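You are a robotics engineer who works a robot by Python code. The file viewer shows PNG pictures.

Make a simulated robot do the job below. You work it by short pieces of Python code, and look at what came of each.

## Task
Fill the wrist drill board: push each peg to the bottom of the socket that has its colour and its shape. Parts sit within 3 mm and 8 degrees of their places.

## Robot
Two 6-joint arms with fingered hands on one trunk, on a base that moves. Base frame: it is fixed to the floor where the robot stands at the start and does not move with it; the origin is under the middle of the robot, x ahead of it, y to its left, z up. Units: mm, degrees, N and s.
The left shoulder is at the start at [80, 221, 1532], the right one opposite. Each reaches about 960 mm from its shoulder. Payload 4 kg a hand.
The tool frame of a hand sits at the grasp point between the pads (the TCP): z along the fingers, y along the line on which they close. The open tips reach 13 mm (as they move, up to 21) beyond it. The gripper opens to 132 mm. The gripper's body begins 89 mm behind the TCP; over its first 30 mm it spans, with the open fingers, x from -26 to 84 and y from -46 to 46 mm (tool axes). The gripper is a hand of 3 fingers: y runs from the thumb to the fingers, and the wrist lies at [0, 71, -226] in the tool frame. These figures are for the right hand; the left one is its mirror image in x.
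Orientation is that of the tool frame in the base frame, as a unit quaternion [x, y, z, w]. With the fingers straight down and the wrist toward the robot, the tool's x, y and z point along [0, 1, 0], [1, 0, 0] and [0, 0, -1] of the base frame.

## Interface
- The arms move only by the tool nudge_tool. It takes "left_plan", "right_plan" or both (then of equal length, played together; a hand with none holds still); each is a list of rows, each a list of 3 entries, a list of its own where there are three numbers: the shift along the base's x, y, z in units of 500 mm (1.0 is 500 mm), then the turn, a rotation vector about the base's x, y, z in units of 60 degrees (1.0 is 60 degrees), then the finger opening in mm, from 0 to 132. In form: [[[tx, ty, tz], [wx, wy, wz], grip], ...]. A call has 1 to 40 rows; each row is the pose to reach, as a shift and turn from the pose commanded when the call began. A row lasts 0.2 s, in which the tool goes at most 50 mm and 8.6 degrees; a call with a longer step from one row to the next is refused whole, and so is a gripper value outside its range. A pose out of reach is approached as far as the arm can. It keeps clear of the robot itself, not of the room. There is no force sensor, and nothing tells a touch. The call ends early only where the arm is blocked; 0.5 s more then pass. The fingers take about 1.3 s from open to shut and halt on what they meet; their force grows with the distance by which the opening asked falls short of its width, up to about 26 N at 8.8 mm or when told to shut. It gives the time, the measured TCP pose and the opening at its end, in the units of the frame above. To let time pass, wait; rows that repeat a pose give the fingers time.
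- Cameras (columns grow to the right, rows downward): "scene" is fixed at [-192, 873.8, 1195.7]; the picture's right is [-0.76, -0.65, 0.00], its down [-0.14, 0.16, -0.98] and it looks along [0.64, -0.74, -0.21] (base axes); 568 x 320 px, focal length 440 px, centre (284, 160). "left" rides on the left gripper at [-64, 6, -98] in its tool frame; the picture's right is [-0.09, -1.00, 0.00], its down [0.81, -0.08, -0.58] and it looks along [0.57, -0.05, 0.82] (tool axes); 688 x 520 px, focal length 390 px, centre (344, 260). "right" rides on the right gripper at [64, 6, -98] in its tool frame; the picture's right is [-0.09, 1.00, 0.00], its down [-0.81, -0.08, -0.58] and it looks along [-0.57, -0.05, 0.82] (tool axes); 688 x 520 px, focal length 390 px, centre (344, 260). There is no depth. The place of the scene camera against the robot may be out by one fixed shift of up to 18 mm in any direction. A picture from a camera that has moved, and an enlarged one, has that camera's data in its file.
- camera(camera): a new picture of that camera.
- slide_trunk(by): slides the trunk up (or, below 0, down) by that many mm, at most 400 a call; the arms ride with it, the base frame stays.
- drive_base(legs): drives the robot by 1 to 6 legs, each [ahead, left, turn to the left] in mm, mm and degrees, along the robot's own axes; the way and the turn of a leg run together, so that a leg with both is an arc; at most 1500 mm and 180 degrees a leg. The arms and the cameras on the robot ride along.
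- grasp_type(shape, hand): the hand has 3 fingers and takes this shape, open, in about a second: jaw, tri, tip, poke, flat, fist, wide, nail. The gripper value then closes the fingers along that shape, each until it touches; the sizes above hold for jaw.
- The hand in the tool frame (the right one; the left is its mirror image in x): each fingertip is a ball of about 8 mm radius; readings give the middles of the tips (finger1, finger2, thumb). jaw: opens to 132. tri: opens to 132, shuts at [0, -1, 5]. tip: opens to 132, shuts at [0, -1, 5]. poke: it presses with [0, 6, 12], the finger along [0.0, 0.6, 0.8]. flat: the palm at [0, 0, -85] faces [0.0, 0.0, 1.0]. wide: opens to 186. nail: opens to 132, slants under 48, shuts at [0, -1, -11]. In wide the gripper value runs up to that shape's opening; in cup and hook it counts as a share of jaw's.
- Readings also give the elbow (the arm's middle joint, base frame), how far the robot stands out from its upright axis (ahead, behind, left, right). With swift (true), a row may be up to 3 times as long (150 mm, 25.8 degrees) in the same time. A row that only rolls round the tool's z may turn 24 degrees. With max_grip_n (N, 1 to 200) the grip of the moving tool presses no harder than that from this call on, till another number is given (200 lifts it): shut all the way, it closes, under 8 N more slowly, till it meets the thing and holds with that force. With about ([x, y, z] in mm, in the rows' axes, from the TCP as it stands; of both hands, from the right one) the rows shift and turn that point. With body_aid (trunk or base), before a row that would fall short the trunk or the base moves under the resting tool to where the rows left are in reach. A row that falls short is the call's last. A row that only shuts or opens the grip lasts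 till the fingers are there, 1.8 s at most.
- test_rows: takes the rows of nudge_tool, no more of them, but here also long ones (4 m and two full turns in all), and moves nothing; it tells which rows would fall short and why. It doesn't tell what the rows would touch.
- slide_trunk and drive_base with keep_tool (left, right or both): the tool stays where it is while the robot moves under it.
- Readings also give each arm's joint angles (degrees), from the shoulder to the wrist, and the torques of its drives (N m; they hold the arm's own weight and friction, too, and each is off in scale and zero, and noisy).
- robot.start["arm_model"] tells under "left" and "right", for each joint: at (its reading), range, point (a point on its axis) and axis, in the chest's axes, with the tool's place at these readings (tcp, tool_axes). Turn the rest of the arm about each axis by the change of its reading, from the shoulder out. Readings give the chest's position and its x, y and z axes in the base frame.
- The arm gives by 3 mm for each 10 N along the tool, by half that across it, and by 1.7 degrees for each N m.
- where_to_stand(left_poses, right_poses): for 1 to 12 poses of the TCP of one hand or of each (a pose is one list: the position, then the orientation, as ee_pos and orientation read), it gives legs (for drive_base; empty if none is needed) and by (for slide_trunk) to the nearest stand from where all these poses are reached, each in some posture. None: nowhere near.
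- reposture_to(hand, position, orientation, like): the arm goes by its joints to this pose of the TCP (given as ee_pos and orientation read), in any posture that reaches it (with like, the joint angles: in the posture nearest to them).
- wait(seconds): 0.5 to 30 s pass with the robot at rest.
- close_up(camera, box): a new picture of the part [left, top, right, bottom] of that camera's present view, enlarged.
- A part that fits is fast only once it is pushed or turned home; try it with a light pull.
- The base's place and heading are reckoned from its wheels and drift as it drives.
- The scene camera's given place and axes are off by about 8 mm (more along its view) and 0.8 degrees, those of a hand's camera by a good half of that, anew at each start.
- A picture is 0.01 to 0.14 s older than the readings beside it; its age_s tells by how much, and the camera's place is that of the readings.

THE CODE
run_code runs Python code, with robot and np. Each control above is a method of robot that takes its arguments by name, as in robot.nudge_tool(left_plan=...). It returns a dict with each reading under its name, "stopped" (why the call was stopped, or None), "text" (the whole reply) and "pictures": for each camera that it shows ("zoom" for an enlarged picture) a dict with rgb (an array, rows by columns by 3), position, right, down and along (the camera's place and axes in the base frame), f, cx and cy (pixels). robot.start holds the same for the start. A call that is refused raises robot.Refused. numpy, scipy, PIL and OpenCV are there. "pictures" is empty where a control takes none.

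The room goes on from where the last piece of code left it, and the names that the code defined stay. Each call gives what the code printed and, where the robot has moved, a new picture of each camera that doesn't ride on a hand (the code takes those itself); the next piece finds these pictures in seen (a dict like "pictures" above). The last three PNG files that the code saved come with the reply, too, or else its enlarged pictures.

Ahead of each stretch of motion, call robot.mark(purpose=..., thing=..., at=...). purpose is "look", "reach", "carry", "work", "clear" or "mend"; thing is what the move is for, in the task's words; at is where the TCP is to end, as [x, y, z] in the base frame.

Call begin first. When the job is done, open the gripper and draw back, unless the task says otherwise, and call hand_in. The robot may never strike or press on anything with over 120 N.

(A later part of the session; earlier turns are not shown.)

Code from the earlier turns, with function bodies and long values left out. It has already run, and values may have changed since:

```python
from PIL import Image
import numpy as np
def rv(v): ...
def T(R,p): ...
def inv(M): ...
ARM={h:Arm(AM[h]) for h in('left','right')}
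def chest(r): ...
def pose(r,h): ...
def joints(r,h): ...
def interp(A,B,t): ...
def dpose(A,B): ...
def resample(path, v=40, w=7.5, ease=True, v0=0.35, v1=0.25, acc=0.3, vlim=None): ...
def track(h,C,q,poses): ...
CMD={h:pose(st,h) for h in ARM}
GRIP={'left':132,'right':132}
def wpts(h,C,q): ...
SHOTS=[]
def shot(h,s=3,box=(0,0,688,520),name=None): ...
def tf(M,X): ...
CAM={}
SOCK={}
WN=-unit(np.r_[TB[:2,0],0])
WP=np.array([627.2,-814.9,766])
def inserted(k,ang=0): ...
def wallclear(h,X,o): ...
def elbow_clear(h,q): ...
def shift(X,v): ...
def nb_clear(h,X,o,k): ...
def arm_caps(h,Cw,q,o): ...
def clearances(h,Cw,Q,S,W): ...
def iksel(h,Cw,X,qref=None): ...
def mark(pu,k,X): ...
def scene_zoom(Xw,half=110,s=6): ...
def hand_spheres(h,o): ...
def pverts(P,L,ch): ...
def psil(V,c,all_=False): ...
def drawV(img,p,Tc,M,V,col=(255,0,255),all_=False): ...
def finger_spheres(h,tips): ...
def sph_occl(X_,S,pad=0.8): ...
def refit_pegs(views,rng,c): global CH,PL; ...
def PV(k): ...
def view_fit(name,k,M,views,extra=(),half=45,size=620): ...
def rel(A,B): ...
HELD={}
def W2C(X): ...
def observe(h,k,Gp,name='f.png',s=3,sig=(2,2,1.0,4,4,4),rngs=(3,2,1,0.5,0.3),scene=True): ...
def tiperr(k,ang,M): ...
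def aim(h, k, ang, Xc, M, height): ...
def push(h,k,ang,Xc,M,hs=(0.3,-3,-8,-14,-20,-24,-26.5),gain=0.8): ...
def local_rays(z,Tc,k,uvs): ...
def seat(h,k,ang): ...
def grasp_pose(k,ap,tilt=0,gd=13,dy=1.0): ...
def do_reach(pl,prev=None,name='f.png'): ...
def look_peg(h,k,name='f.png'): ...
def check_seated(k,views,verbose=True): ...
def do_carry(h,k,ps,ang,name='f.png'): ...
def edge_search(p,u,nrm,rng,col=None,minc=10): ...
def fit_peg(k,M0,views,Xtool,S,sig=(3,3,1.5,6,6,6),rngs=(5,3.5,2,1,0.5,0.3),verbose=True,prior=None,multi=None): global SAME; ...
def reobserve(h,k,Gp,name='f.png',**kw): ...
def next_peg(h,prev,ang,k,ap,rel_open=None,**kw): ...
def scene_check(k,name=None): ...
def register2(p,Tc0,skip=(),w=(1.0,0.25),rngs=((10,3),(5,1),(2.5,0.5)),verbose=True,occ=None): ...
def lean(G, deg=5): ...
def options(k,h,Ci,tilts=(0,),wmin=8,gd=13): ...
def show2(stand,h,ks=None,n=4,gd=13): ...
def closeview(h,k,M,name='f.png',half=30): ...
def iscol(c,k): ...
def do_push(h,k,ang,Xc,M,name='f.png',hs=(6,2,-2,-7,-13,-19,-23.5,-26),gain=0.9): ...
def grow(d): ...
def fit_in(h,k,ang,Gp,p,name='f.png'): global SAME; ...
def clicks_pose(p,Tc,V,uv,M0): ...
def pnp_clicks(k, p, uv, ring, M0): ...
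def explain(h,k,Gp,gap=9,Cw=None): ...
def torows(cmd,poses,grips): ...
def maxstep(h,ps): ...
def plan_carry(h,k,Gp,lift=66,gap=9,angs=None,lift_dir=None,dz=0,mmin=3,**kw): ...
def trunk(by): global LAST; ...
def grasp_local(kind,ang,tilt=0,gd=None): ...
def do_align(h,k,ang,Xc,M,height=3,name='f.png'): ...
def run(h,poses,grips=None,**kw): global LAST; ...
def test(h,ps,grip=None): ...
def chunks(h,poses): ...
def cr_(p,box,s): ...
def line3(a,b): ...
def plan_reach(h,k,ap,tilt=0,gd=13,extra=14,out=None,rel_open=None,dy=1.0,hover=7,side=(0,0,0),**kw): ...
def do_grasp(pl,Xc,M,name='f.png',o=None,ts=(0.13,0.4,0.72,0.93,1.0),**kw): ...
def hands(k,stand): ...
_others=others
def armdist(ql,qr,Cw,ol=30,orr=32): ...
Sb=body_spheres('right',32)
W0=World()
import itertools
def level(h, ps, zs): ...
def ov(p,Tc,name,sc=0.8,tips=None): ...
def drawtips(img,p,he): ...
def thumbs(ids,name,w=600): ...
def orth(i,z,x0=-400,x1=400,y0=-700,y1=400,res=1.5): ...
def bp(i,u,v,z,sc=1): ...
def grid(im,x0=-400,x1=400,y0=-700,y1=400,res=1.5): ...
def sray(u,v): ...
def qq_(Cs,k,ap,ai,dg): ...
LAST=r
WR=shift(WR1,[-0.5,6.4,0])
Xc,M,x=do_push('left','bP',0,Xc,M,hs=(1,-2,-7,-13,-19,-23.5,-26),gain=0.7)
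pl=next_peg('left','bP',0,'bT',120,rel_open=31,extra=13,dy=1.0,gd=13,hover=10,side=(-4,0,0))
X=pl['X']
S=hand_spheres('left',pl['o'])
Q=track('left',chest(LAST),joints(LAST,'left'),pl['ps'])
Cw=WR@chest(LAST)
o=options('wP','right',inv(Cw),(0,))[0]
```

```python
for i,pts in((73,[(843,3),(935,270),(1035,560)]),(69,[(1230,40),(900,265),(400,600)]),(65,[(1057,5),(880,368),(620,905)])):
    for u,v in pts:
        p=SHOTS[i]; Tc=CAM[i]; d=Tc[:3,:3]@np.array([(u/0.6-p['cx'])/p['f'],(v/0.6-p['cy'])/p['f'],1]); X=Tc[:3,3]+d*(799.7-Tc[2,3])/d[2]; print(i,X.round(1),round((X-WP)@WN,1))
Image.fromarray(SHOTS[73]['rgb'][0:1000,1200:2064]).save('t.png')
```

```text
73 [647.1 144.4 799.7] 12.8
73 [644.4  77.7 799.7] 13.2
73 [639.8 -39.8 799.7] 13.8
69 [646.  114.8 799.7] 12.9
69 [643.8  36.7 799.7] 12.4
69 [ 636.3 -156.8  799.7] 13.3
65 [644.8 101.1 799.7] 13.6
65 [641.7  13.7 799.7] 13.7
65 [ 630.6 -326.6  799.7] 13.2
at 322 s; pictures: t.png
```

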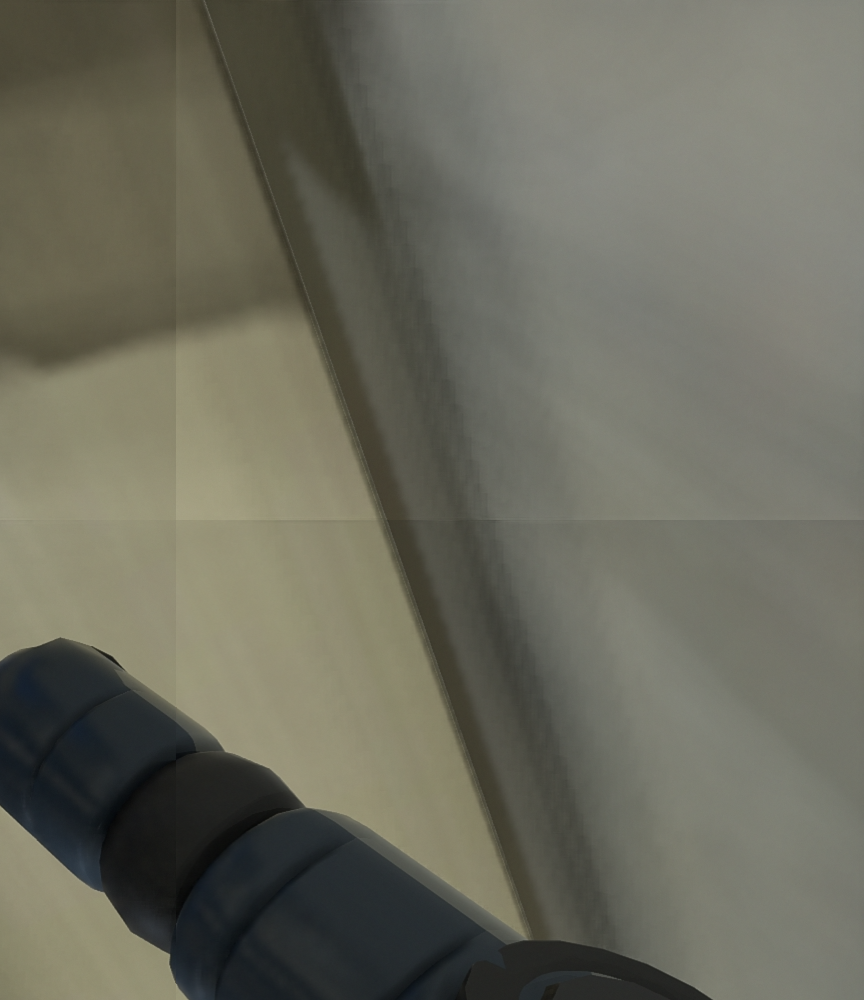

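```python
XcL,ML=do_reach(pl,'bP','g.png'); plL=pl; scene_check('bP','c.png')
z=scene_zoom(tf(XcL,[0,0,-60]),130,4); Image.fromarray(z['rgb']).save('s.png')
pl=plan_reach('right','wP',180,gd=12,extra=12,dy=0,hover=12)
print([x[:3,3].round().tolist() for x in pl['ps']],np.round(pl['gr']))
Cw=WR@chest(LAST); Q=track('right',chest(LAST),joints(LAST,'right'),pl['ps']); print(np.degrees(Q).round()[::2],min(elbow_clear('right',q) for q in Q),[armdist(joints(LAST,'left'),q,Cw) for q in Q[-8:]])
```

```text
t 323.4 err [-0.4  1.4 -0. ] [ 0.09 -0.27  0.03] open 32.3 q [-59.4, -25.1, 0.0, 104.3, 2.4, -45.5, 95.4]
t 328.6 err [-1.3  0.6 -1.1] [ 0.05  0.18 -0.1 ] open 23.9 q [34.8, 29.8, 0.0, 50.4, 34.8, -56.0, 119.2]
reg 79 dots 0 n 116 med 0.1 shift [-0.28  0.98 -1.21] [-0.07  0.16 -0.32] sd [0.2  0.21 0.29]
peg fit n [218] inl 218 med [0.011] sd [0.06 0.07 0.15] [0.05 0.05 0.1 ]
tool-cmd xyz [-0.1   1.38 -0.49] rot [-0.24  0.07 -0.25] | peg moved xyz [ 0.07 -0.09 -0.18] rot [ 0.01  0.04 -0.14]
seated bP inl 87 top offset [0.66 0.94 0.02] [-0.8  1.2  2.9]
{'near': 20, 'near_mid': 21, 'wall': 140, 'far': 24, 'col': 15, 'lim': 26, 'q6': -52, 'len': 1064, 'zmax': 1002, 'cost': 4782}
rows 42 every row is in reach calls 2 steps 28.9 8.0 turn 161.0 open 31 nb {} wall 280.7 q [ -66.   13.   70.  -30.  -53. -130.]
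[[369.0, -1126.0, 1001.0], [377.0, -1107.0, 997.0], [385.0, -1083.0, 995.0], [393.0, -1057.0, 994.0], [400.0, -1029.0, 993.0], [407.0, -1002.0, 994.0], [414.0, -973.0, 994.0], [421.0, -945.0, 994.0], [428.0, -918.0, 993.0], [434.0, -890.0, 992.0], [441.0, -863.0, 991.0], [447.0, -836.0, 989.0], [452.0, -809.0, 987.0], [457.0, -782.0, 985.0], [461.0, -755.0, 983.0], [464.0, -728.0, 982.0], [466.0, -701.0, 980.0], [467.0, -674.0, 979.0], [468.0, -647.0, 978.0], [467.0, -620.0, 977.0], [464.0, -593.0, 975.0], [461.0, -567.0, 974.0], [456.0, -540.0, 972.0], [449.0, -513.0, 970.0], [443.0, -487.0, 968.0], [435.0, -462.0, 966.0], [427.0, -436.0, 964.0], [418.0, -411.0, 962.0], [410.0, -386.0, 960.0], [401.0, -361.0, 959.0], [392.0, -335.0, 957.0], [383.0, -309.0, 955.0], [373.0, -284.0, 952.0], [364.0, -258.0, 947.0], [354.0, -233.0, 942.0], [346.0, -209.0, 935.0], [337.0, -185.0, 928.0], [329.0, -162.0, 920.0], [322.0, -141.0, 911.0], [316.0, -126.0, 902.0], [315.0, -123.0, 892.0], [315.0, -123.0, 887.0]] [31 31 31 31 31 31 31 31 31 31 31 31 31 31 31 31 31 31 31 31 31 31 31 31
 31 31 31 31 31 31 31 31 31 31 31 31 31 31 31 31 31 31]
[[  64.   22.   79.   25.  -88.   42.]
 [  62.   15.   87.   23.  -88.   30.]
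 [  59.    7.   95.   21.  -87.   17.]
 [  56.    0.  102.   19.  -85.    5.]
 [  52.   -6.  106.   17.  -82.   -8.]
 [  48.  -11.  109.   15.  -77.  -20.]
 [  43.  -14.  111.   13.  -72.  -32.]
 [  37.  -17.  112.   11.  -68.  -43.]
 [  31.  -20.  113.    9.  -64.  -53.]
 [  25.  -21.  114.    7.  -61.  -62.]
 [  17.  -22.  115.    4.  -58.  -70.]
 [   9.  -23.  116.    1.  -55.  -76.]
 [  -1.  -24.  116.   -3.  -53.  -82.]
 [ -10.  -23.  117.   -7.  -52.  -88.]
 [ -21.  -21.  116.  -12.  -53.  -93.]
 [ -31.  -18.  115.  -16.  -56.  -99.]
 [ -41.  -13.  112.  -20.  -60. -106.]
 [ -50.   -6.  106.  -23.  -62. -114.]
 [ -58.    1.   97.  -25.  -63. -123.]
 [ -64.    8.   86.  -26.  -63. -132.]
 [ -66.   12.   79.  -27.  -60. -135.]] 90.56676904675524 [161, 130, 100, 70, 43, 26, 27, 30]
at 329 s; pictures: scene, g.png, c.png, s.png
```

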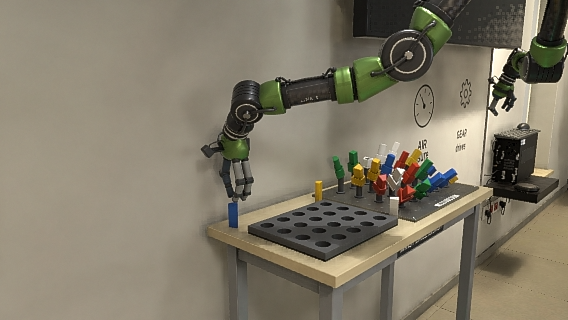

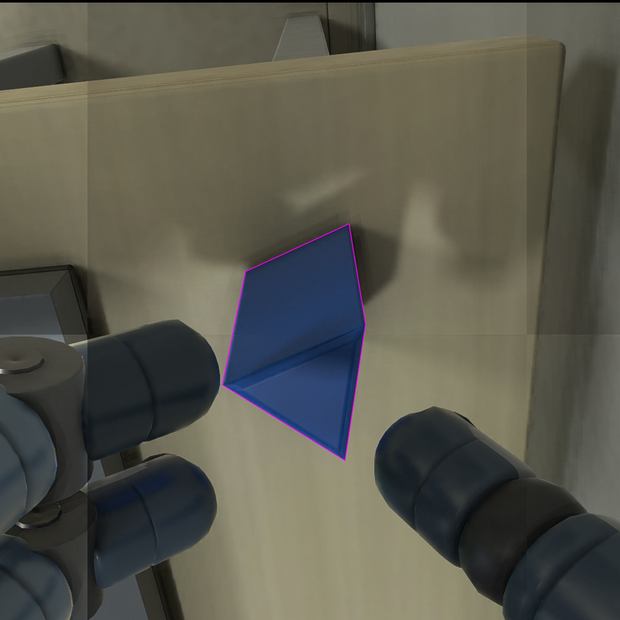

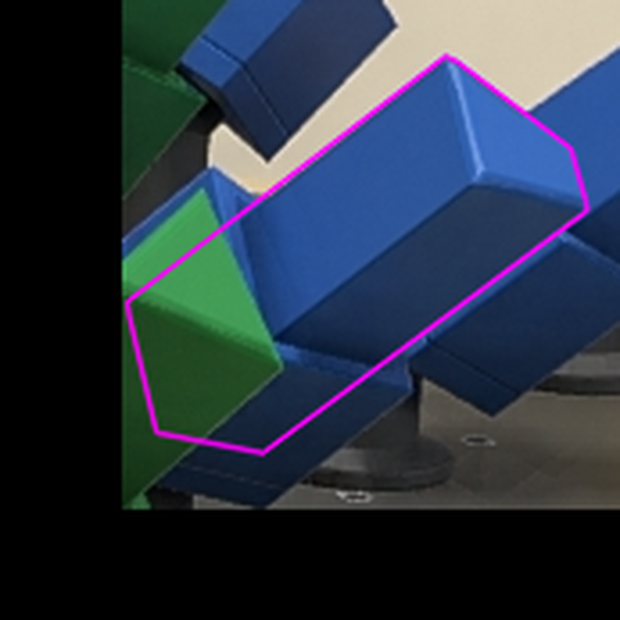

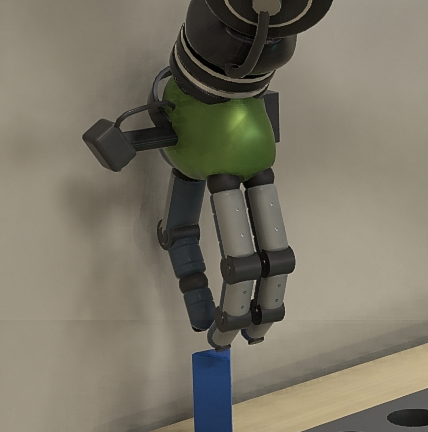

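```python
Cw=WR@chest(LAST); qR=joints(LAST,'right'); LQ=[]
for k,ap in(('bT',120),('yD',180)):
    for dg in(3,6): LQ+=qq_(Cw,k,ap,0,dg)
print([np.degrees(q).round().tolist() for q in LQ]); print('now',[armdist(q,qR,Cw) for q in LQ])
res_=[]
for q0,q1,q2 in itertools.product(range(50,90,5),range(24,56,4),range(50,100,6)):
    q=np.r_[np.radians([q0,q1,q2]),qR[3:]]; X=Cw@ARM['right'].fk(q)
    d=min(armdist(a,q,Cw) for a in LQ[:4])
    if d<80: continue
    c=np.array(clearances('right',Cw,q[None],Sb,W0)[:4]).ravel().round()
    res_.append((np.linalg.norm(X[:3,3]-(WR@CMD['right'])[:3,3]),(q0,q1,q2),X[:3,3].round(),d,min(armdist(a,q,Cw) for a in LQ[4:]),c))
res_.sort(key=lambda a:a[0])
for r_ in res_[:8]: print(round(r_[0]),*r_[1:])
pr=shot('right',1,name='r.png')
```

```text
[[-70.0, 23.0, 52.0, -48.0, -60.0, -162.0], [-73.0, 24.0, 57.0, -46.0, -66.0, -164.0], [-70.0, 26.0, 48.0, -47.0, -62.0, -162.0], [-73.0, 26.0, 53.0, -46.0, -67.0, -164.0], [-84.0, 23.0, 42.0, -69.0, -70.0, -132.0], [-87.0, 23.0, 46.0, -67.0, -74.0, -135.0], [-83.0, 25.0, 39.0, -67.0, -71.0, -132.0], [-86.0, 26.0, 43.0, -65.0, -76.0, -135.0]]
now [58, 16, 54, 12, 81, 52, 72, 43]
45 (65, 40, 50) [  385. -1168.   987.] 95 149 [399. 162. 165. 368.]
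68 (70, 36, 56) [  328. -1184.   983.] 84 123 [382. 218. 220. 344.]
73 (60, 40, 50) [  437. -1138.   987.] 84 149 [394. 113. 120. 372.]
73 (65, 40, 56) [  396. -1191.  1032.] 95 149 [399. 156. 148. 368.]
74 (70, 40, 50) [  332. -1194.   987.] 107 149 [405. 213. 213. 363.]
82 (70, 36, 50) [  319. -1158.   941.] 84 123 [382. 224. 232. 344.]
84 (65, 44, 50) [  400. -1200.  1036.] 119 175 [422. 149. 140. 385.]
86 (70, 36, 62) [  336. -1206.  1029.] 84 123 [382. 214. 193. 344.]
at 329 s; pictures: r.png
```

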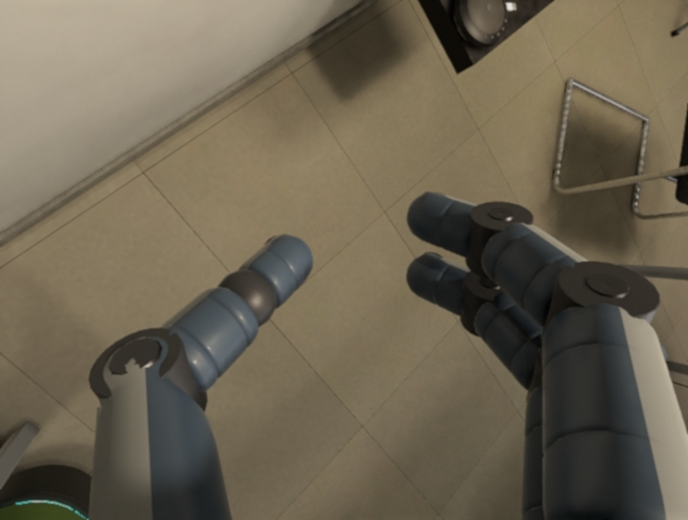

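```python
Gp=do_grasp(plL,XcL,ML); print(Gp.round(2))
qfar=np.r_[np.radians([66,43,52]),qR[3:]]
others=lambda h: arm_caps('right',chest(LAST),qfar,32)
try: ps_,ang=plan_carry('left','bT',Gp,lift=55,lift_dir=(-0.2,0,1),angs=[0])
finally: others=_others
print([x[:3,3].round().tolist() for x in ps_]); print([round(wallclear('left',WR@X,10)) for X in ps_])
Q=track('left',chest(LAST),joints(LAST,'left'),ps_); print(np.degrees(Q).round()[::3],min(elbow_clear('left',q) for q in Q),[armdist(q,qfar,Cw) for q in Q[::3]],chunks('left',ps_))
```

```text
t 332.3 err [ 0.7 -0.3 -1.3] [ 0.11  0.07 -0.12] open 4.0 q [34.3, 34.9, 0.0, 35.0, 39.8, -47.3, 110.9]
[[-11.6, 9.3, 4.6], [12.2, 10.3, 4.7], [0.3, -10.8, 3.5]]
reg 81 dots 0 n 1 med 0.0 shift [0. 0. 0.] [0. 0. 0.] sd [1. 1. 1.]
starts [(np.int64(237), 0.0), (np.int64(236), 0.0), (np.int64(236), 0.0), (np.int64(236), 0.0), (np.int64(171), 2.8), (np.int64(156), 0.8), (np.int64(129), 4.7)]
peg fit n [147, 146] inl 238 med [0.015, 0.059] sd [0.05 0.07 0.06] [0.07 0.05 0.09]
tool-cmd xyz [ 0.19 -0.73  1.26] rot [-0.09 -0.09  0.12] | slip xyz [-0.37 -0.93  2.84] rot [ 1.12 -3.85 -1.05]
[[  0.52  -0.86  -0.02   0.31]
 [ -0.85  -0.52   0.07   5.03]
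 [ -0.07  -0.02  -1.   -15.79]
 [  0.     0.     0.     1.  ]]
  option 0 q [ -70.   24.   50.  -50.  -60. -160.] margin 10 wall 227
{'near': 1, 'near_mid': 21, 'wall': 20, 'far': 114, 'col': 46, 'lim': 10, 'q6': -56, 'len': 805, 'zmax': 981, 'cost': 8881}
ang 0 rows 58 every row is in reach calls 3 steps 37.3 16.0 turn 112.0 near at bottom {}
[[594.0, 168.0, 857.0], [591.0, 168.0, 871.0], [587.0, 168.0, 888.0], [583.0, 167.0, 907.0], [576.0, 156.0, 917.0], [569.0, 144.0, 920.0], [563.0, 132.0, 923.0], [557.0, 120.0, 926.0], [552.0, 107.0, 928.0], [546.0, 94.0, 931.0], [541.0, 80.0, 934.0], [536.0, 66.0, 936.0], [531.0, 52.0, 938.0], [526.0, 37.0, 939.0], [521.0, 22.0, 940.0], [517.0, 7.0, 941.0], [512.0, -8.0, 942.0], [508.0, -24.0, 943.0], [503.0, -39.0, 945.0], [499.0, -55.0, 946.0], [494.0, -71.0, 949.0], [489.0, -87.0, 952.0], [485.0, -102.0, 955.0], [480.0, -118.0, 958.0], [476.0, -134.0, 961.0], [471.0, -150.0, 963.0], [467.0, -166.0, 966.0], [462.0, -182.0, 968.0], [457.0, -198.0, 970.0], [453.0, -214.0, 971.0], [448.0, -230.0, 973.0], [443.0, -246.0, 974.0], [438.0, -262.0, 975.0], [433.0, -278.0, 975.0], [428.0, -293.0, 976.0], [423.0, -308.0, 976.0], [417.0, -324.0, 976.0], [412.0, -338.0, 977.0], [407.0, -353.0, 977.0], [402.0, -368.0, 978.0], [397.0, -382.0, 979.0], [392.0, -396.0, 980.0], [387.0, -410.0, 981.0], [382.0, -423.0, 981.0], [378.0, -436.0, 981.0], [374.0, -449.0, 981.0], [371.0, -462.0, 979.0], [368.0, -474.0, 977.0], [366.0, -487.0, 973.0], [365.0, -499.0, 967.0], [364.0, -511.0, 961.0], [363.0, -522.0, 954.0], [362.0, -533.0, 946.0], [361.0, -543.0, 938.0], [360.0, -553.0, 929.0], [360.0, -560.0, 918.0], [363.0, -558.0, 908.0], [366.0, -556.0, 904.0]]
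[12, 15, 19, 23, 32, 40, 49, 52, 55, 60, 67, 75, 84, 94, 105, 117, 122, 125, 129, 133, 137, 141, 146, 151, 156, 161, 164, 167, 170, 174, 178, 183, 188, 193, 199, 205, 210, 214, 216, 216, 215, 214, 214, 214, 215, 216, 218, 219, 221, 224, 227, 230, 235, 240, 246, 252, 250, 248]
[[  34.   34.   38.   39.  -49.  113.]
 [  35.   28.   58.   33.  -60.  121.]
 [  30.   17.   76.   28.  -67.  108.]
 [  24.    7.   89.   23.  -69.   91.]
 [  18.   -1.   98.   17.  -68.   74.]
 [  12.   -9.  103.   12.  -65.   57.]
 [   6.  -16.  106.    6.  -60.   41.]
 [   1.  -21.  109.   -0.  -57.   25.]
 [  -5.  -24.  111.   -7.  -56.    9.]
 [ -10.  -26.  114.  -13.  -57.   -7.]
 [ -17.  -26.  116.  -19.  -59.  -22.]
 [ -24.  -25.  118.  -25.  -62.  -39.]
 [ -32.  -21.  118.  -30.  -67.  -56.]
 [ -40.  -16.  117.  -33.  -72.  -74.]
 [ -48.   -9.  114.  -36.  -77.  -94.]
 [ -55.   -1.  107.  -38.  -80. -113.]
 [ -61.    8.   96.  -40.  -80. -131.]
 [ -67.   15.   81.  -43.  -77. -146.]
 [ -72.   22.   63.  -46.  -70. -158.]
 [ -72.   25.   53.  -48.  -65. -162.]] 121.00912483773901 [282, 282, 282, 282, 282, 282, 282, 282, 282, 282, 282, 282, 282, 282, 267, 214, 165, 129, 114, 132] [(0, 19), (19, 38), (38, 58)]
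at 332 s; pictures: scene, f.png
```

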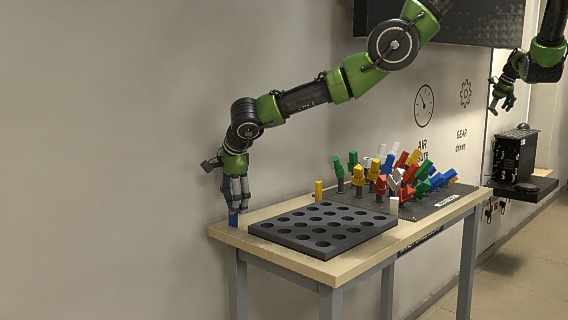

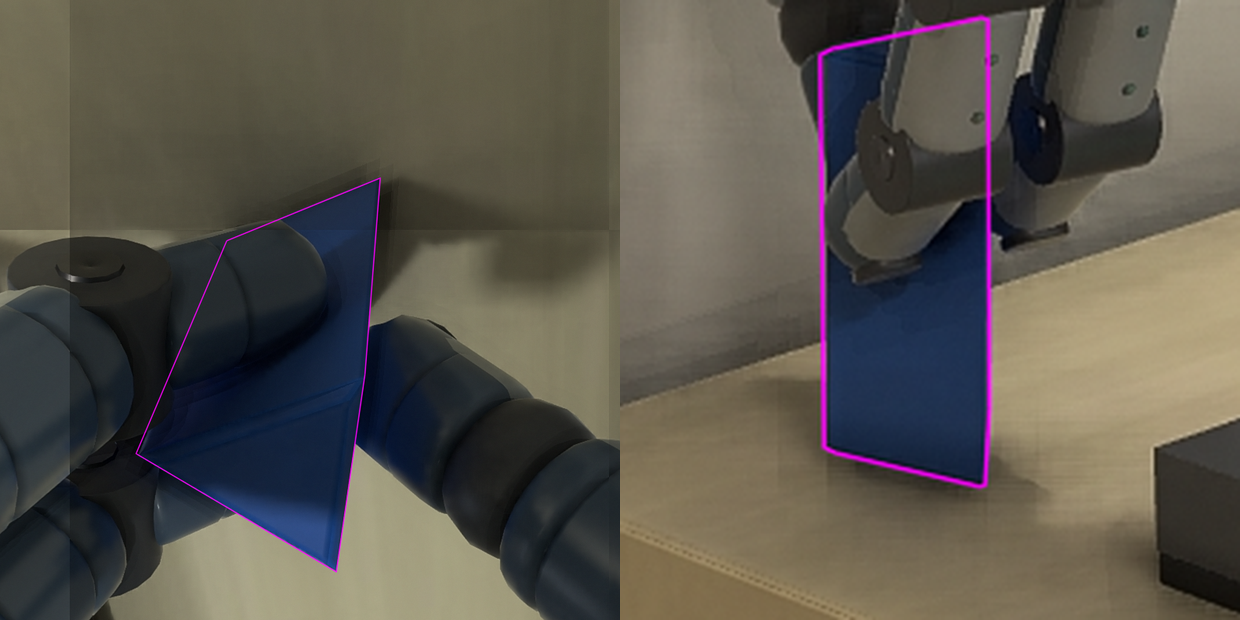

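```python
for dz in(0,-60,50):
    print('dz',dz); explain('left','bT',Gp,Cw=shift(Cw,[0,0,dz]))
```

```text
dz 0
0 [[-70.0, 24.0, 49.0, -50.0, -60.0, -160.0], [-70.0, 24.0, 49.0, 130.0, 60.0, 20.0], [110.0, -72.0, 49.0, 87.0, -42.0, -96.0], [110.0, -72.0, 49.0, -93.0, 42.0, 84.0]] wall 227
0 [[-73.0, 25.0, 54.0, -48.0, -66.0, -162.0], [-73.0, 25.0, 54.0, 132.0, 66.0, 18.0], [107.0, -77.0, 54.0, 89.0, -43.0, -96.0], [107.0, -77.0, 54.0, -91.0, 43.0, 84.0]] wall 246
120 [] wall 240
120 [] wall 260
240 [] wall 225
240 [[-67.0, 41.0, 31.0, -3.0, -98.0, 79.0], [-67.0, 41.0, 31.0, 177.0, 98.0, -101.0], [113.0, -70.0, 31.0, 177.0, -65.0, 80.0], [113.0, -70.0, 31.0, -3.0, 65.0, -100.0]] wall 244
dz -60
0 [[-70.0, 21.0, 65.0, -45.0, -69.0, -170.0], [-70.0, 21.0, 65.0, 135.0, 69.0, 10.0], [110.0, -83.0, 65.0, 82.0, -42.0, -89.0], [110.0, -83.0, 65.0, -98.0, 42.0, 91.0]] wall 227
0 [[-73.0, 23.0, 68.0, -45.0, -74.0, -171.0], [-73.0, 23.0, 68.0, 135.0, 74.0, 9.0], [107.0, -88.0, 68.0, 86.0, -43.0, -91.0], [107.0, -88.0, 68.0, -94.0, 43.0, 89.0]] wall 246
120 [] wall 240
120 [] wall 260
240 [[-64.0, 34.0, 48.0, -4.0, -108.0, 76.0], [-64.0, 34.0, 48.0, 176.0, 108.0, -104.0], [116.0, -80.0, 48.0, 176.0, -58.0, 79.0], [116.0, -80.0, 48.0, -4.0, 58.0, -101.0]] wall 225
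240 [[-67.0, 35.0, 52.0, -3.0, -113.0, 78.0], [-67.0, 35.0, 52.0, 177.0, 113.0, -102.0], [113.0, -84.0, 52.0, 177.0, -59.0, 81.0], [113.0, -84.0, 52.0, -3.0, 59.0, -99.0]] wall 244
dz 50
0 [[-70.0, 34.0, 23.0, -59.0, -51.0, -144.0], [-70.0, 34.0, 23.0, 121.0, 51.0, 36.0], [110.0, -56.0, 23.0, 98.0, -42.0, -112.0], [110.0, -56.0, 23.0, -82.0, 42.0, 68.0]] wall 227
0 [[-73.0, 30.0, 36.0, -53.0, -58.0, -151.0], [-73.0, 30.0, 36.0, 127.0, 58.0, 29.0], [107.0, -65.0, 36.0, 96.0, -43.0, -105.0], [107.0, -65.0, 36.0, -84.0, 43.0, 75.0]] wall 246
120 [] wall 240
120 [] wall 260
240 [] wall 225
240 [] wall 244
at 332 s; pictures: none, as the robot has not moved
```

```python
k='bT'; ax=SOCK[k][:3,2]
for dz in(-25,-35,-45):
    C2=shift(Cw,[0,0,dz]); out=[]
    for dg in(-2,0,2):
        G2=Gp@T(np.eye(3),[0,0,-18])@T(rv(Gp[:3,:3].T@np.radians([dg,0,0])),[0,0,0])@T(np.eye(3),[0,0,18])
        X=inserted(k,240)@inv(G2); qs=[iksel('left',C2,shift(X,ax*s)) for s in(-3,33,43)]
        out.append([None if q is None else np.degrees(q[[2,4]]).round().tolist() for q in qs])
    X=inserted(k,240)@inv(Gp); qs=[iksel('left',C2,shift(X,ax*s)) for s in(0,43)]
    print(dz,out,[armdist(q,qfar,C2) for q in qs],wpts('left',C2,qs[1])[[2,4]].round().tolist(),nb_clear('left',X,21,k))
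    print('    yD',[np.degrees(q).round().tolist() for q in qq_(C2,'yD',180,0,4)],[(round(o['m']),np.degrees(o['qi']).round().tolist()) for o in options('wP','right',inv(C2),(0,))])
print(X[:3,:3].round(2))
C2=shift(Cw,[0,0,-35]); LQ=[iksel('left',C2,shift(X,ax*s)) for s in(0,43)]+qq_(C2,'yD',180,0,4)
for q in([66,43,52],[70,48,48],[75,45,50],[70,52,46],[80,45,50],[75,52,46]):
    q=np.r_[np.radians(q),qR[3:]]; print(np.degrees(q[:3]).round(),(Cw@ARM['right'].fk(q))[:3,3].round(),[armdist(a,q,C2) for a in LQ],np.array(clearances('right',Cw,q[None],Sb,W0)[:4]).ravel().round())
```

```text
-25 [[[34.0, -99.0], [40.0, -104.0], [41.0, -105.0]], [[35.0, -98.0], [41.0, -104.0], [42.0, -105.0]], [[36.0, -98.0], [41.0, -103.0], [42.0, -105.0]]] [130, 88] [[167.0, -361.0, 1212.0], [296.0, -663.0, 1109.0]] {}
    yD [[-83.0, 20.0, 51.0, -67.0, -73.0, -138.0], [-87.0, 22.0, 54.0, -65.0, -77.0, -141.0]] [(24, [-17.0, 16.0, 82.0, 34.0, -85.0, 102.0])]
-35 [[[38.0, -102.0], [43.0, -107.0], [44.0, -108.0]], [[39.0, -101.0], [44.0, -106.0], [45.0, -107.0]], [[40.0, -101.0], [44.0, -106.0], [45.0, -107.0]]] [124, 83] [[165.0, -357.0, 1198.0], [296.0, -663.0, 1109.0]] {}
    yD [[-83.0, 19.0, 54.0, -66.0, -74.0, -140.0], [-87.0, 21.0, 57.0, -65.0, -78.0, -143.0]] [(22, [-17.0, 16.0, 84.0, 34.0, -86.0, 103.0])]
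-45 [[[42.0, -104.0], [46.0, -109.0], [47.0, -110.0]], [[43.0, -104.0], [47.0, -109.0], [48.0, -110.0]], [[43.0, -104.0], [47.0, -108.0], [48.0, -109.0]]] [119, 78] [[164.0, -354.0, 1185.0], [296.0, -663.0, 1109.0]] {}
    yD [[-83.0, 18.0, 57.0, -65.0, -74.0, -142.0], [-87.0, 20.0, 59.0, -64.0, -79.0, -145.0]] [(21, [-17.0, 16.0, 85.0, 34.0, -88.0, 104.0])]
[[-0.17  0.83  0.53]
 [ 0.88 -0.11  0.46]
 [ 0.44  0.54 -0.71]]
[66. 43. 52.] [  389. -1205.  1038.] [124, 83, 176, 149] [417. 161. 146. 380.]
[70. 48. 48.] [  352. -1249.  1072.] [162, 120, 208, 178] [452. 195. 155. 396.]
[75. 45. 50.] [  287. -1256.  1048.] [165, 124, 193, 162] [440. 257. 221. 378.]
[70. 52. 46.] [  359. -1270.  1109.] [181, 138, 229, 199] [477. 189. 134. 410.]
[80. 45. 50.] [  226. -1273.  1048.] [182, 141, 196, 163] [447. 316. 259. 371.]
[75. 52. 46.] [  297. -1293.  1109.] [192, 154, 231, 199] [484. 248. 192. 404.]
at 332 s; pictures: none, as the robot has not moved
```

```python
qfar=np.r_[np.radians([68,45,50]),qR[3:]]
others=lambda h: arm_caps('right',chest(LAST),qfar,32)
try: ps_,ang=plan_carry('left','bT',Gp,lift=55,lift_dir=(-0.2,0,1),angs=[240],dz=-30,gap=10,lmarg=6)
finally: others=_others
print([x[:3,3].round().tolist() for x in ps_]); print([round(wallclear('left',WR@X,10)) for X in ps_])
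Q=track('left',chest(LAST),joints(LAST,'left'),ps_); print(np.degrees(Q).round()[::2],min(elbow_clear('left',q) for q in Q),chunks('left',ps_))
n=len(ps_); XF=chest(LAST)@ARM['right'].fk(qfar); tt=np.clip((np.arange(n)+1-3)/12,0,1); tt=tt*tt*(3-2*tt)
psR=[interp(CMD['right'],XF,t) for t in tt]; QR=track('right',chest(LAST),qR,psR); print([armdist(a,b,Cw) for a,b in zip(Q,QR)],dpose(CMD['right'],XF))
def rows2(pl_,pr_,gl=None,gr=None):
    return dict(left_plan=torows(CMD['left'],pl_,gl or [GRIP['left']]*len(pl_)),right_plan=torows(CMD['right'],pr_,gr or [GRIP['right']]*len(pr_)))
print(robot.test_rows(**rows2(ps_,psR))['text'].split('\n')[0])
```

```text
option 240 q [ -64.   37.   38.   -4. -100.   76.] margin 9 wall 225
{'near': 22, 'near_mid': 22, 'wall': 20, 'far': 81, 'col': 148, 'lim': 6, 'q6': -59, 'len': 789, 'zmax': 987, 'cost': 1748}
ang 240 rows 28 every row is in reach calls 1 steps 39.2 8.0 turn 166.0 near at bottom {}
[[594.0, 168.0, 857.0], [591.0, 168.0, 870.0], [588.0, 168.0, 888.0], [583.0, 167.0, 907.0], [573.0, 153.0, 924.0], [559.0, 124.0, 934.0], [545.0, 91.0, 942.0], [533.0, 56.0, 949.0], [524.0, 20.0, 955.0], [516.0, -16.0, 962.0], [508.0, -52.0, 968.0], [500.0, -88.0, 973.0], [491.0, -124.0, 978.0], [481.0, -159.0, 982.0], [472.0, -195.0, 985.0], [462.0, -231.0, 987.0], [452.0, -268.0, 987.0], [441.0, -306.0, 987.0], [430.0, -343.0, 984.0], [418.0, -380.0, 981.0], [407.0, -417.0, 975.0], [396.0, -453.0, 968.0], [385.0, -488.0, 960.0], [374.0, -517.0, 953.0], [365.0, -539.0, 948.0], [356.0, -555.0, 944.0], [356.0, -556.0, 937.0], [359.0, -553.0, 933.0]]
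[12, 15, 19, 23, 33, 47, 59, 61, 61, 62, 65, 70, 77, 86, 97, 109, 124, 141, 159, 179, 200, 214, 223, 233, 242, 251, 251, 248]
[[  34.   34.   38.   39.  -49.  113.]
 [  35.   30.   51.   35.  -56.  119.]
 [  34.   24.   66.   31.  -66.  122.]
 [  28.   16.   82.   28.  -76.  118.]
 [  20.    9.   93.   23.  -83.  114.]
 [   9.    5.  101.   19.  -89.  111.]
 [  -3.    3.  105.   15.  -94.  108.]
 [ -16.    3.  106.   10.  -99.  105.]
 [ -29.    4.  104.    7. -104.  103.]
 [ -41.    8.   98.    4. -107.  100.]
 [ -51.   14.   88.    1. -109.   95.]
 [ -59.   22.   73.   -1. -109.   89.]
 [ -65.   31.   55.   -2. -108.   83.]
 [ -67.   37.   43.   -3. -106.   78.]] 222.80790425216315 [(0, 28)]
[282, 282, 282, 282, 282, 282, 282, 282, 282, 282, 282, 282, 282, 282, 282, 281, 280, 279, 276, 259, 226, 195, 165, 139, 118, 103, 105, 111] (np.float64(104.32124629965804), np.float64(6.5468527225793105))
every row is in reach
at 332 s; pictures: scene
```

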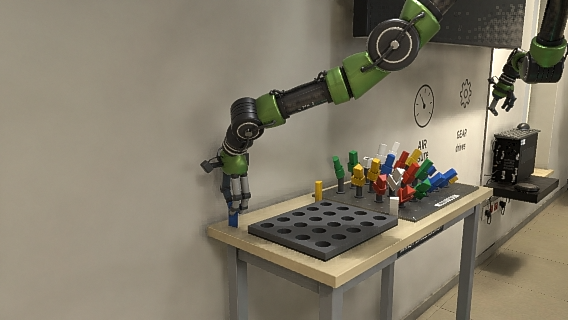

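```python
def run2(pl_,pr_,gl=None,gr=None):
    global LAST
    r=robot.nudge_tool(**rows2(pl_,pr_,gl,gr)); LAST=r
    CMD['left']=pl_[-1].copy(); CMD['right']=pr_[-1].copy()
    if gl: GRIP['left']=gl[-1]
    if gr: GRIP['right']=gr[-1]
    if r['stopped'] or [k for k in r if 'out of reach' in k or 'short' in k]: print(r['text']); raise RuntimeError('stopped or short')
    for h in CMD: print(h,'t',r['clock'],'err',(pose(r,h)[:3,3]-CMD[h][:3,3]).round(1),r[h+'_joint angles'])
    return r
cl=[nb_clear('left',shift(WR@ps_[-1],[0,0,-s]),10,'bT') for s in(0,10,20,30,34)]; print(cl); assert not any(cl)
mark('carry','bT',shift(ps_[-1],[0,0,-30])); r=run2(ps_,psR)
r=trunk(-30); print(r['left_fingertips'])
Xc,M=observe('left','bT',HELD['left'][1],'f.png',sig=(2,2,2,4,4,4)); HELD['left']=('bT',inv(Xc)@M); x=tiperr('bT',ang,M)
```

```text
[{}, {}, {}, {}, {}]
left t 339.4 err [-1.2 -0.2 -0.9] [-66.6, 35.3, 0.0, 45.1, -2.7, -106.0, 78.5]
right t 339.4 err [-0.7  3.1  0.5] [68.0, 43.4, 0.0, 53.6, 25.1, -90.1, 45.9]
340.6 None [-10.4, -356.2, 1483.5] [array([-1.9, -0.7, -0.9]), array([0.1, 1.3, 1.5])]
[[-12.1, 7.4, 4.1], [12.1, 9.0, 4.5], [0.3, -10.8, 3.5]]
reg 82 dots 15 n 535 med 0.4 shift [-0.04  0.33 -0.35] [-0.08 -0.03  0.03] sd [0.04 0.04 0.03]
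starts [(np.int64(235), 0.0), (np.int64(232), 0.2), (np.int64(231), 0.2), (np.int64(230), 0.2), (np.int64(220), 0.4), (np.int64(219), 0.4), (np.int64(217), 0.4)]
peg fit n [98, 160] inl 232 med [0.029, 0.074] sd [0.07 0.07 0.05] [0.09 0.08 0.13]
tool-cmd xyz [-0.5  -1.9  -1.19] rot [-0.03  0.04 -0.36] | slip xyz [-0.36  0.1  -0.  ] rot [-0.03 -1.69  1.85]
tip in socket frame [ 2.37  1.49 11.08] rot [-0.05 -1.68  2.21]
at 341 s; pictures: scene, f.png
```

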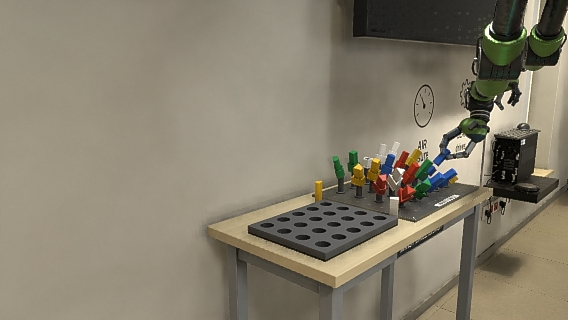

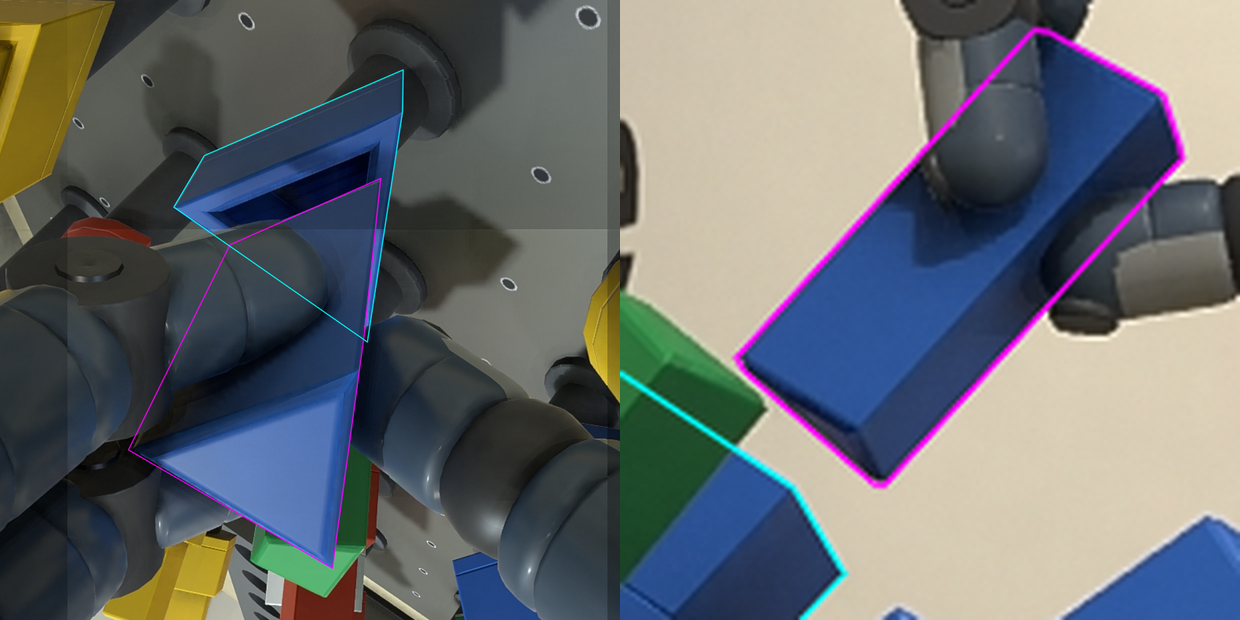

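```python
Xc,M,x=do_align('left','bT',ang,Xc,M)
```

```text
t 341.6 err [-1.6 -0.4 -0. ] [-0.14 -0.2  -0.01] open 4.8 q [-66.5, 34.6, 0.0, 45.0, -4.4, -105.7, 75.5]
[[-12.1, 7.4, 4.1], [12.1, 9.0, 4.5], [0.3, -10.8, 3.5]]
reg 83 dots 15 n 512 med 0.39 shift [ 0.26 -0.83 -0.67] [-0.27 -0.    0.04] sd [0.04 0.04 0.03]
starts [(np.int64(256), 0.0), (np.int64(256), 0.0), (np.int64(256), 0.0), (np.int64(256), 0.0), (np.int64(256), 0.0), (np.int64(208), 0.2), (np.int64(208), 0.2)]
peg fit n [139, 125] inl 258 med [0.006, 0.085] sd [0.04 0.06 0.04] [0.08 0.05 0.11]
tool-cmd xyz [-0.79 -1.47 -1.42] rot [-0.11  0.18 -0.12] | slip xyz [ 0.24  0.05 -0.06] rot [ 0.02  0.51 -1.47]
tip in socket frame [-0.58 -0.06  3.18] rot [-0.15  0.52 -1.69]
at 342 s; pictures: scene, f.png
```

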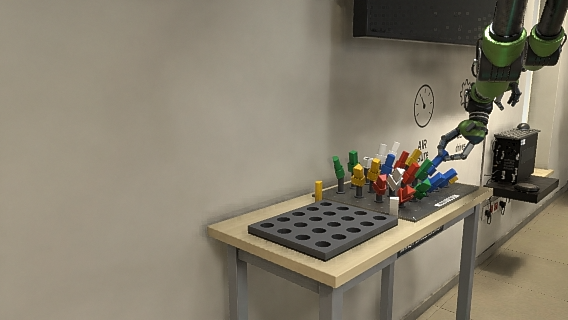

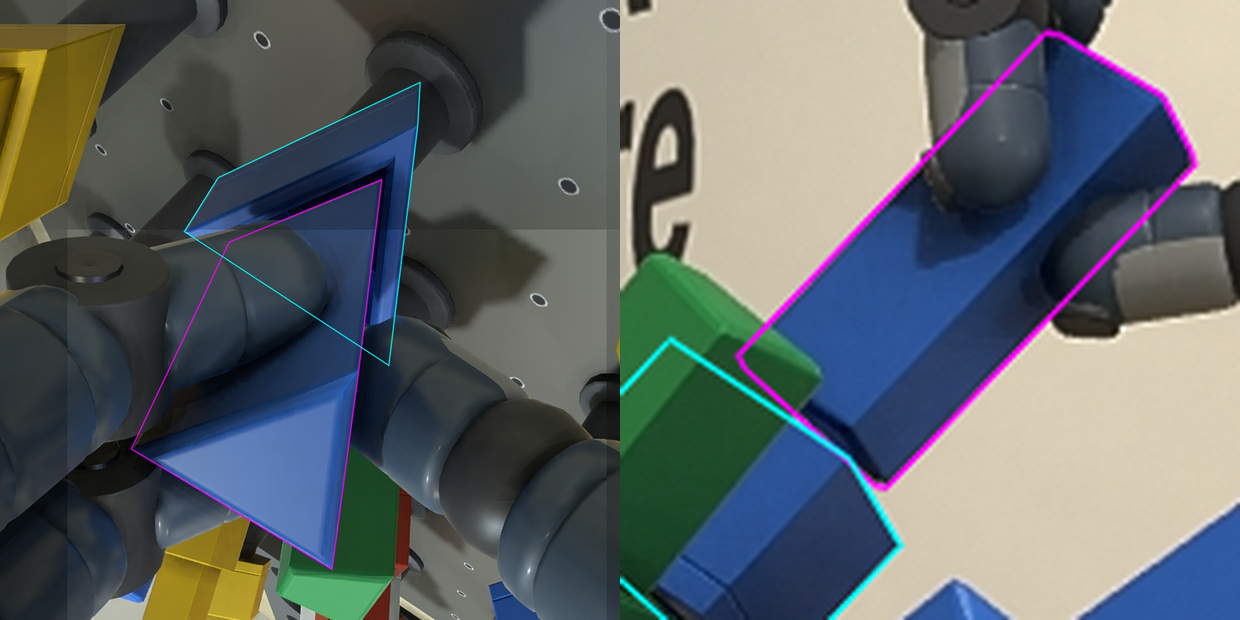

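```python
Xc,M,x=do_push('left','bT',ang,Xc,M,hs=(1,-2,-7,-13,-19,-23.5,-26),gain=0.8)
if x[2]<-23.2:
    pl=next_peg('left','bT',ang,'yD',180,rel_open=22,extra=12,dy=0,gd=12,hover=9)
    print([x_[:3,3].round().tolist() for x_ in pl['ps']],np.round(pl['gr'])); print(nb_clear('left',WR@CMD['left'],22,'bT'))
    print([round(wallclear('left',WR@X,g)) for X,g in zip(pl['ps'],pl['gr'])])
    Q=track('left',chest(LAST),joints(LAST,'left'),pl['ps']); print(np.degrees(Q).round()[::3],min(elbow_clear('left',q) for q in Q),min(armdist(q,joints(LAST,'right'),WR@chest(LAST)) for q in Q),chunks('left',pl['ps'][1:]))
```

```text
t 343.5 err [-1.7 -1.3  1.1] [-0.06  0.17 -0.18] open 4.8 q [-64.4, 34.6, 0.0, 41.6, -4.5, -101.7, 74.8]
[[-12.1, 7.4, 4.1], [12.1, 9.0, 4.5], [0.3, -10.8, 3.5]]
reg 84 dots 11 n 446 med 0.43 shift [ 0.57 -0.   -1.02] [-0.16 -0.02 -0.02] sd [0.04 0.04 0.03]
if it did not slip: tip in socket frame [ -0.18   0.04 -24.14] rot [ 0.19  0.02 -0.65]
inliers/depth [(150, -24.0), (144, -24.1), (143, -24.1), (111, -24.0), (105, -24.0), (74, -24.3)]
tool-cmd xyz [-0.75 -1.17 -3.26] rot [ 0.07 -0.    0.17]
tip in socket frame [  0.3   -0.75 -24.03] rot [-0.83 -0.47 -0.72]
{'near': 3, 'near_mid': 21, 'wall': 34, 'far': 92, 'col': 108, 'lim': 7, 'q6': -59, 'len': 576, 'zmax': 971, 'cost': 1675}
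rows 29 every row is in reach calls 1 steps 30.0 8.6 turn 166.0 open 28.3 nb {} wall 34.0 q [  -2.    7.   82.  -14.  -51. -157.]
[[378.0, -535.0, 876.0], [374.0, -538.0, 882.0], [368.0, -544.0, 891.0], [361.0, -553.0, 904.0], [360.0, -564.0, 919.0], [364.0, -567.0, 931.0], [370.0, -562.0, 944.0], [379.0, -550.0, 957.0], [391.0, -531.0, 965.0], [404.0, -507.0, 969.0], [418.0, -481.0, 970.0], [431.0, -454.0, 970.0], [443.0, -427.0, 971.0], [453.0, -399.0, 972.0], [462.0, -372.0, 971.0], [469.0, -346.0, 970.0], [475.0, -320.0, 967.0], [479.0, -295.0, 964.0], [484.0, -271.0, 962.0], [488.0, -247.0, 961.0], [492.0, -224.0, 961.0], [497.0, -203.0, 960.0], [504.0, -184.0, 958.0], [514.0, -168.0, 954.0], [525.0, -153.0, 946.0], [539.0, -141.0, 934.0], [552.0, -131.0, 916.0], [558.0, -127.0, 900.0], [559.0, -127.0, 889.0], [559.0, -127.0, 884.0]] [22. 22. 22. 22. 22. 23. 23. 24. 24. 25. 25. 26. 27. 27. 28. 28. 28. 28.
 28. 28. 28. 28. 28. 28. 28. 28. 28. 28. 28. 28.]
{}
[226, 230, 235, 243, 246, 244, 238, 229, 218, 205, 193, 181, 171, 163, 157, 153, 151, 149, 142, 133, 123, 112, 101, 87, 72, 55, 41, 35, 34, 34]
[[ -64.   35.   40.   -5. -101.   74.]
 [ -66.   35.   46.   -4. -106.   76.]
 [ -68.   21.   76.  -12. -108.   57.]
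 [ -60.    6.   99.  -18. -105.   25.]
 [ -44.   -3.  110.  -18.  -97.  -14.]
 [ -26.   -6.  113.  -15.  -89.  -54.]
 [ -12.   -6.  113.  -11.  -81.  -90.]
 [  -4.   -2.  110.  -11.  -78. -120.]
 [  -2.    3.  103.  -12.  -72. -144.]
 [  -2.    7.   91.  -13.  -60. -159.]] 183.45864775536782 94 [(0, 29)]
at 343 s; pictures: scene, f.png
```

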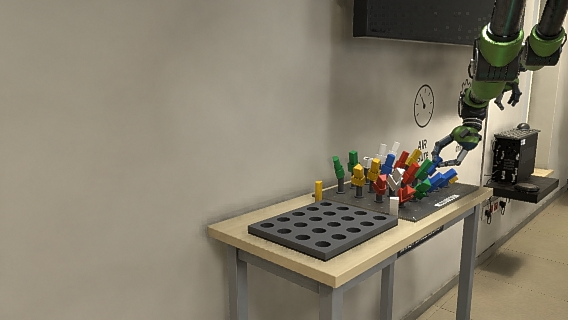

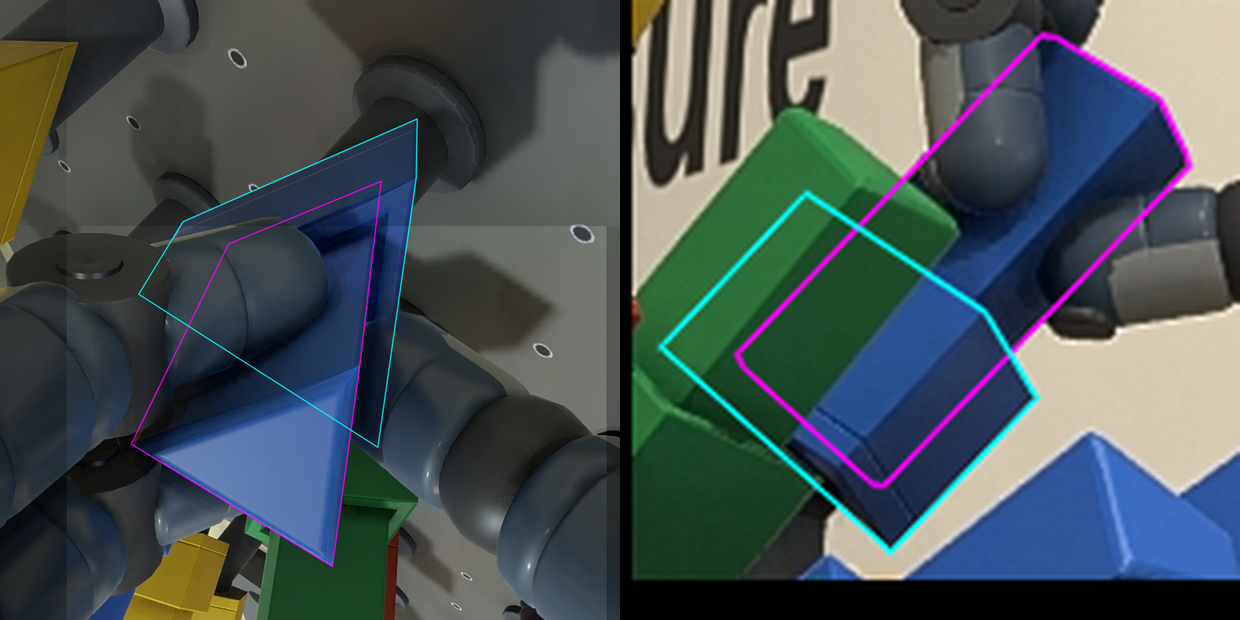

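```python
P_=pl['ps']; print([round(dpose(a,b)[1],1) for a,b in zip(P_[:-1],P_[1:])])
R_=np.array([r_[1] for r_ in torows(CMD['left'],P_,[0]*len(P_))])*60; print(np.linalg.norm(np.diff(R_,axis=0),axis=1).round(2))
print(nb_clear('left',pl['X'],pl['o'],'yD'),[nb_clear('left',WR@X,28,'yD') for X in P_[-6:]])
```

```text
[np.float64(0.0), np.float64(0.0), np.float64(0.3), np.float64(6.5), np.float64(7.8), np.float64(7.8), np.float64(7.8), np.float64(7.8), np.float64(7.8), np.float64(7.8), np.float64(7.8), np.float64(7.8), np.float64(7.8), np.float64(7.8), np.float64(7.8), np.float64(7.8), np.float64(7.8), np.float64(7.8), np.float64(7.8), np.float64(7.8), np.float64(7.8), np.float64(7.8), np.float64(7.8), np.float64(7.8), np.float64(7.8), np.float64(6.7), np.float64(2.8), np.float64(0.2), np.float64(0.0)]
[0.   0.   0.32 6.54 7.84 7.84 7.84 7.84 7.86 7.88 7.9  7.91 7.93 7.95
 7.96 7.99 8.03 8.1  8.19 8.28 8.35 8.4  8.45 8.52 8.62 7.47 3.17 0.25
 0.  ]
{} [{}, {}, {}, {}, {}, {}]
at 343 s; pictures: none, as the robot has not moved
```

```python
_rs=resample
resample=lambda path,v,w,**kw: _rs(path,v,min(w,7.6),**kw)
pl=next_peg('left','bT',ang,'yD',180,rel_open=22,extra=12,dy=0,gd=12,hover=9)
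assert maxstep('left',pl['ps'])[1]<8.5
Xc,M=do_reach(pl,'bT','g.png'); scene_check('bT','c.png'); ov(SHOTS[-1],CAM[SHOTS[-1]['id']],'f.png',0.6,True)
```

```text
{'near': 3, 'near_mid': 21, 'wall': 34, 'far': 92, 'col': 108, 'lim': 7, 'q6': -59, 'len': 576, 'zmax': 971, 'cost': 1675}
rows 30 every row is in reach calls 1 steps 28.7 8.2 turn 166.0 open 28.3 nb {} wall 34.0 q [  -2.    7.   82.  -14.  -51. -157.]
t 344.8 err [-0.5  0.8 -0.4] [-0.03  0.25 -0.06] open 21.3 q [-64.3, 34.4, 0.0, 41.6, -4.5, -101.5, 74.6]
t 351.5 err [-1.   0.   1.1] [ 0.25  0.31 -0.06] open 25.7 q [-1.9, 6.2, 0.0, 89.3, -13.5, -57.8, -158.8]
reg 85 dots 3 n 162 med 0.67 shift [ 0.68 -1.59 -0.12] [-0.31 -0.12  0.13] sd [0.08 0.13 0.09]
peg fit n [209] inl 209 med [0.008] sd [0.09 0.02 0.15] [0.03 0.07 0.12]
tool-cmd xyz [-1.17  0.55 -0.58] rot [-0.22 -0.01  0.24] | peg moved xyz [ 0.16  0.16 -0.29] rot [-0.06 -0.06  0.95]
seated bT inl 121 top offset [0.25 0.72 0.02] [-0.4 -0.4  2.2]
at 351 s; pictures: scene, g.png, c.png, f.png
```

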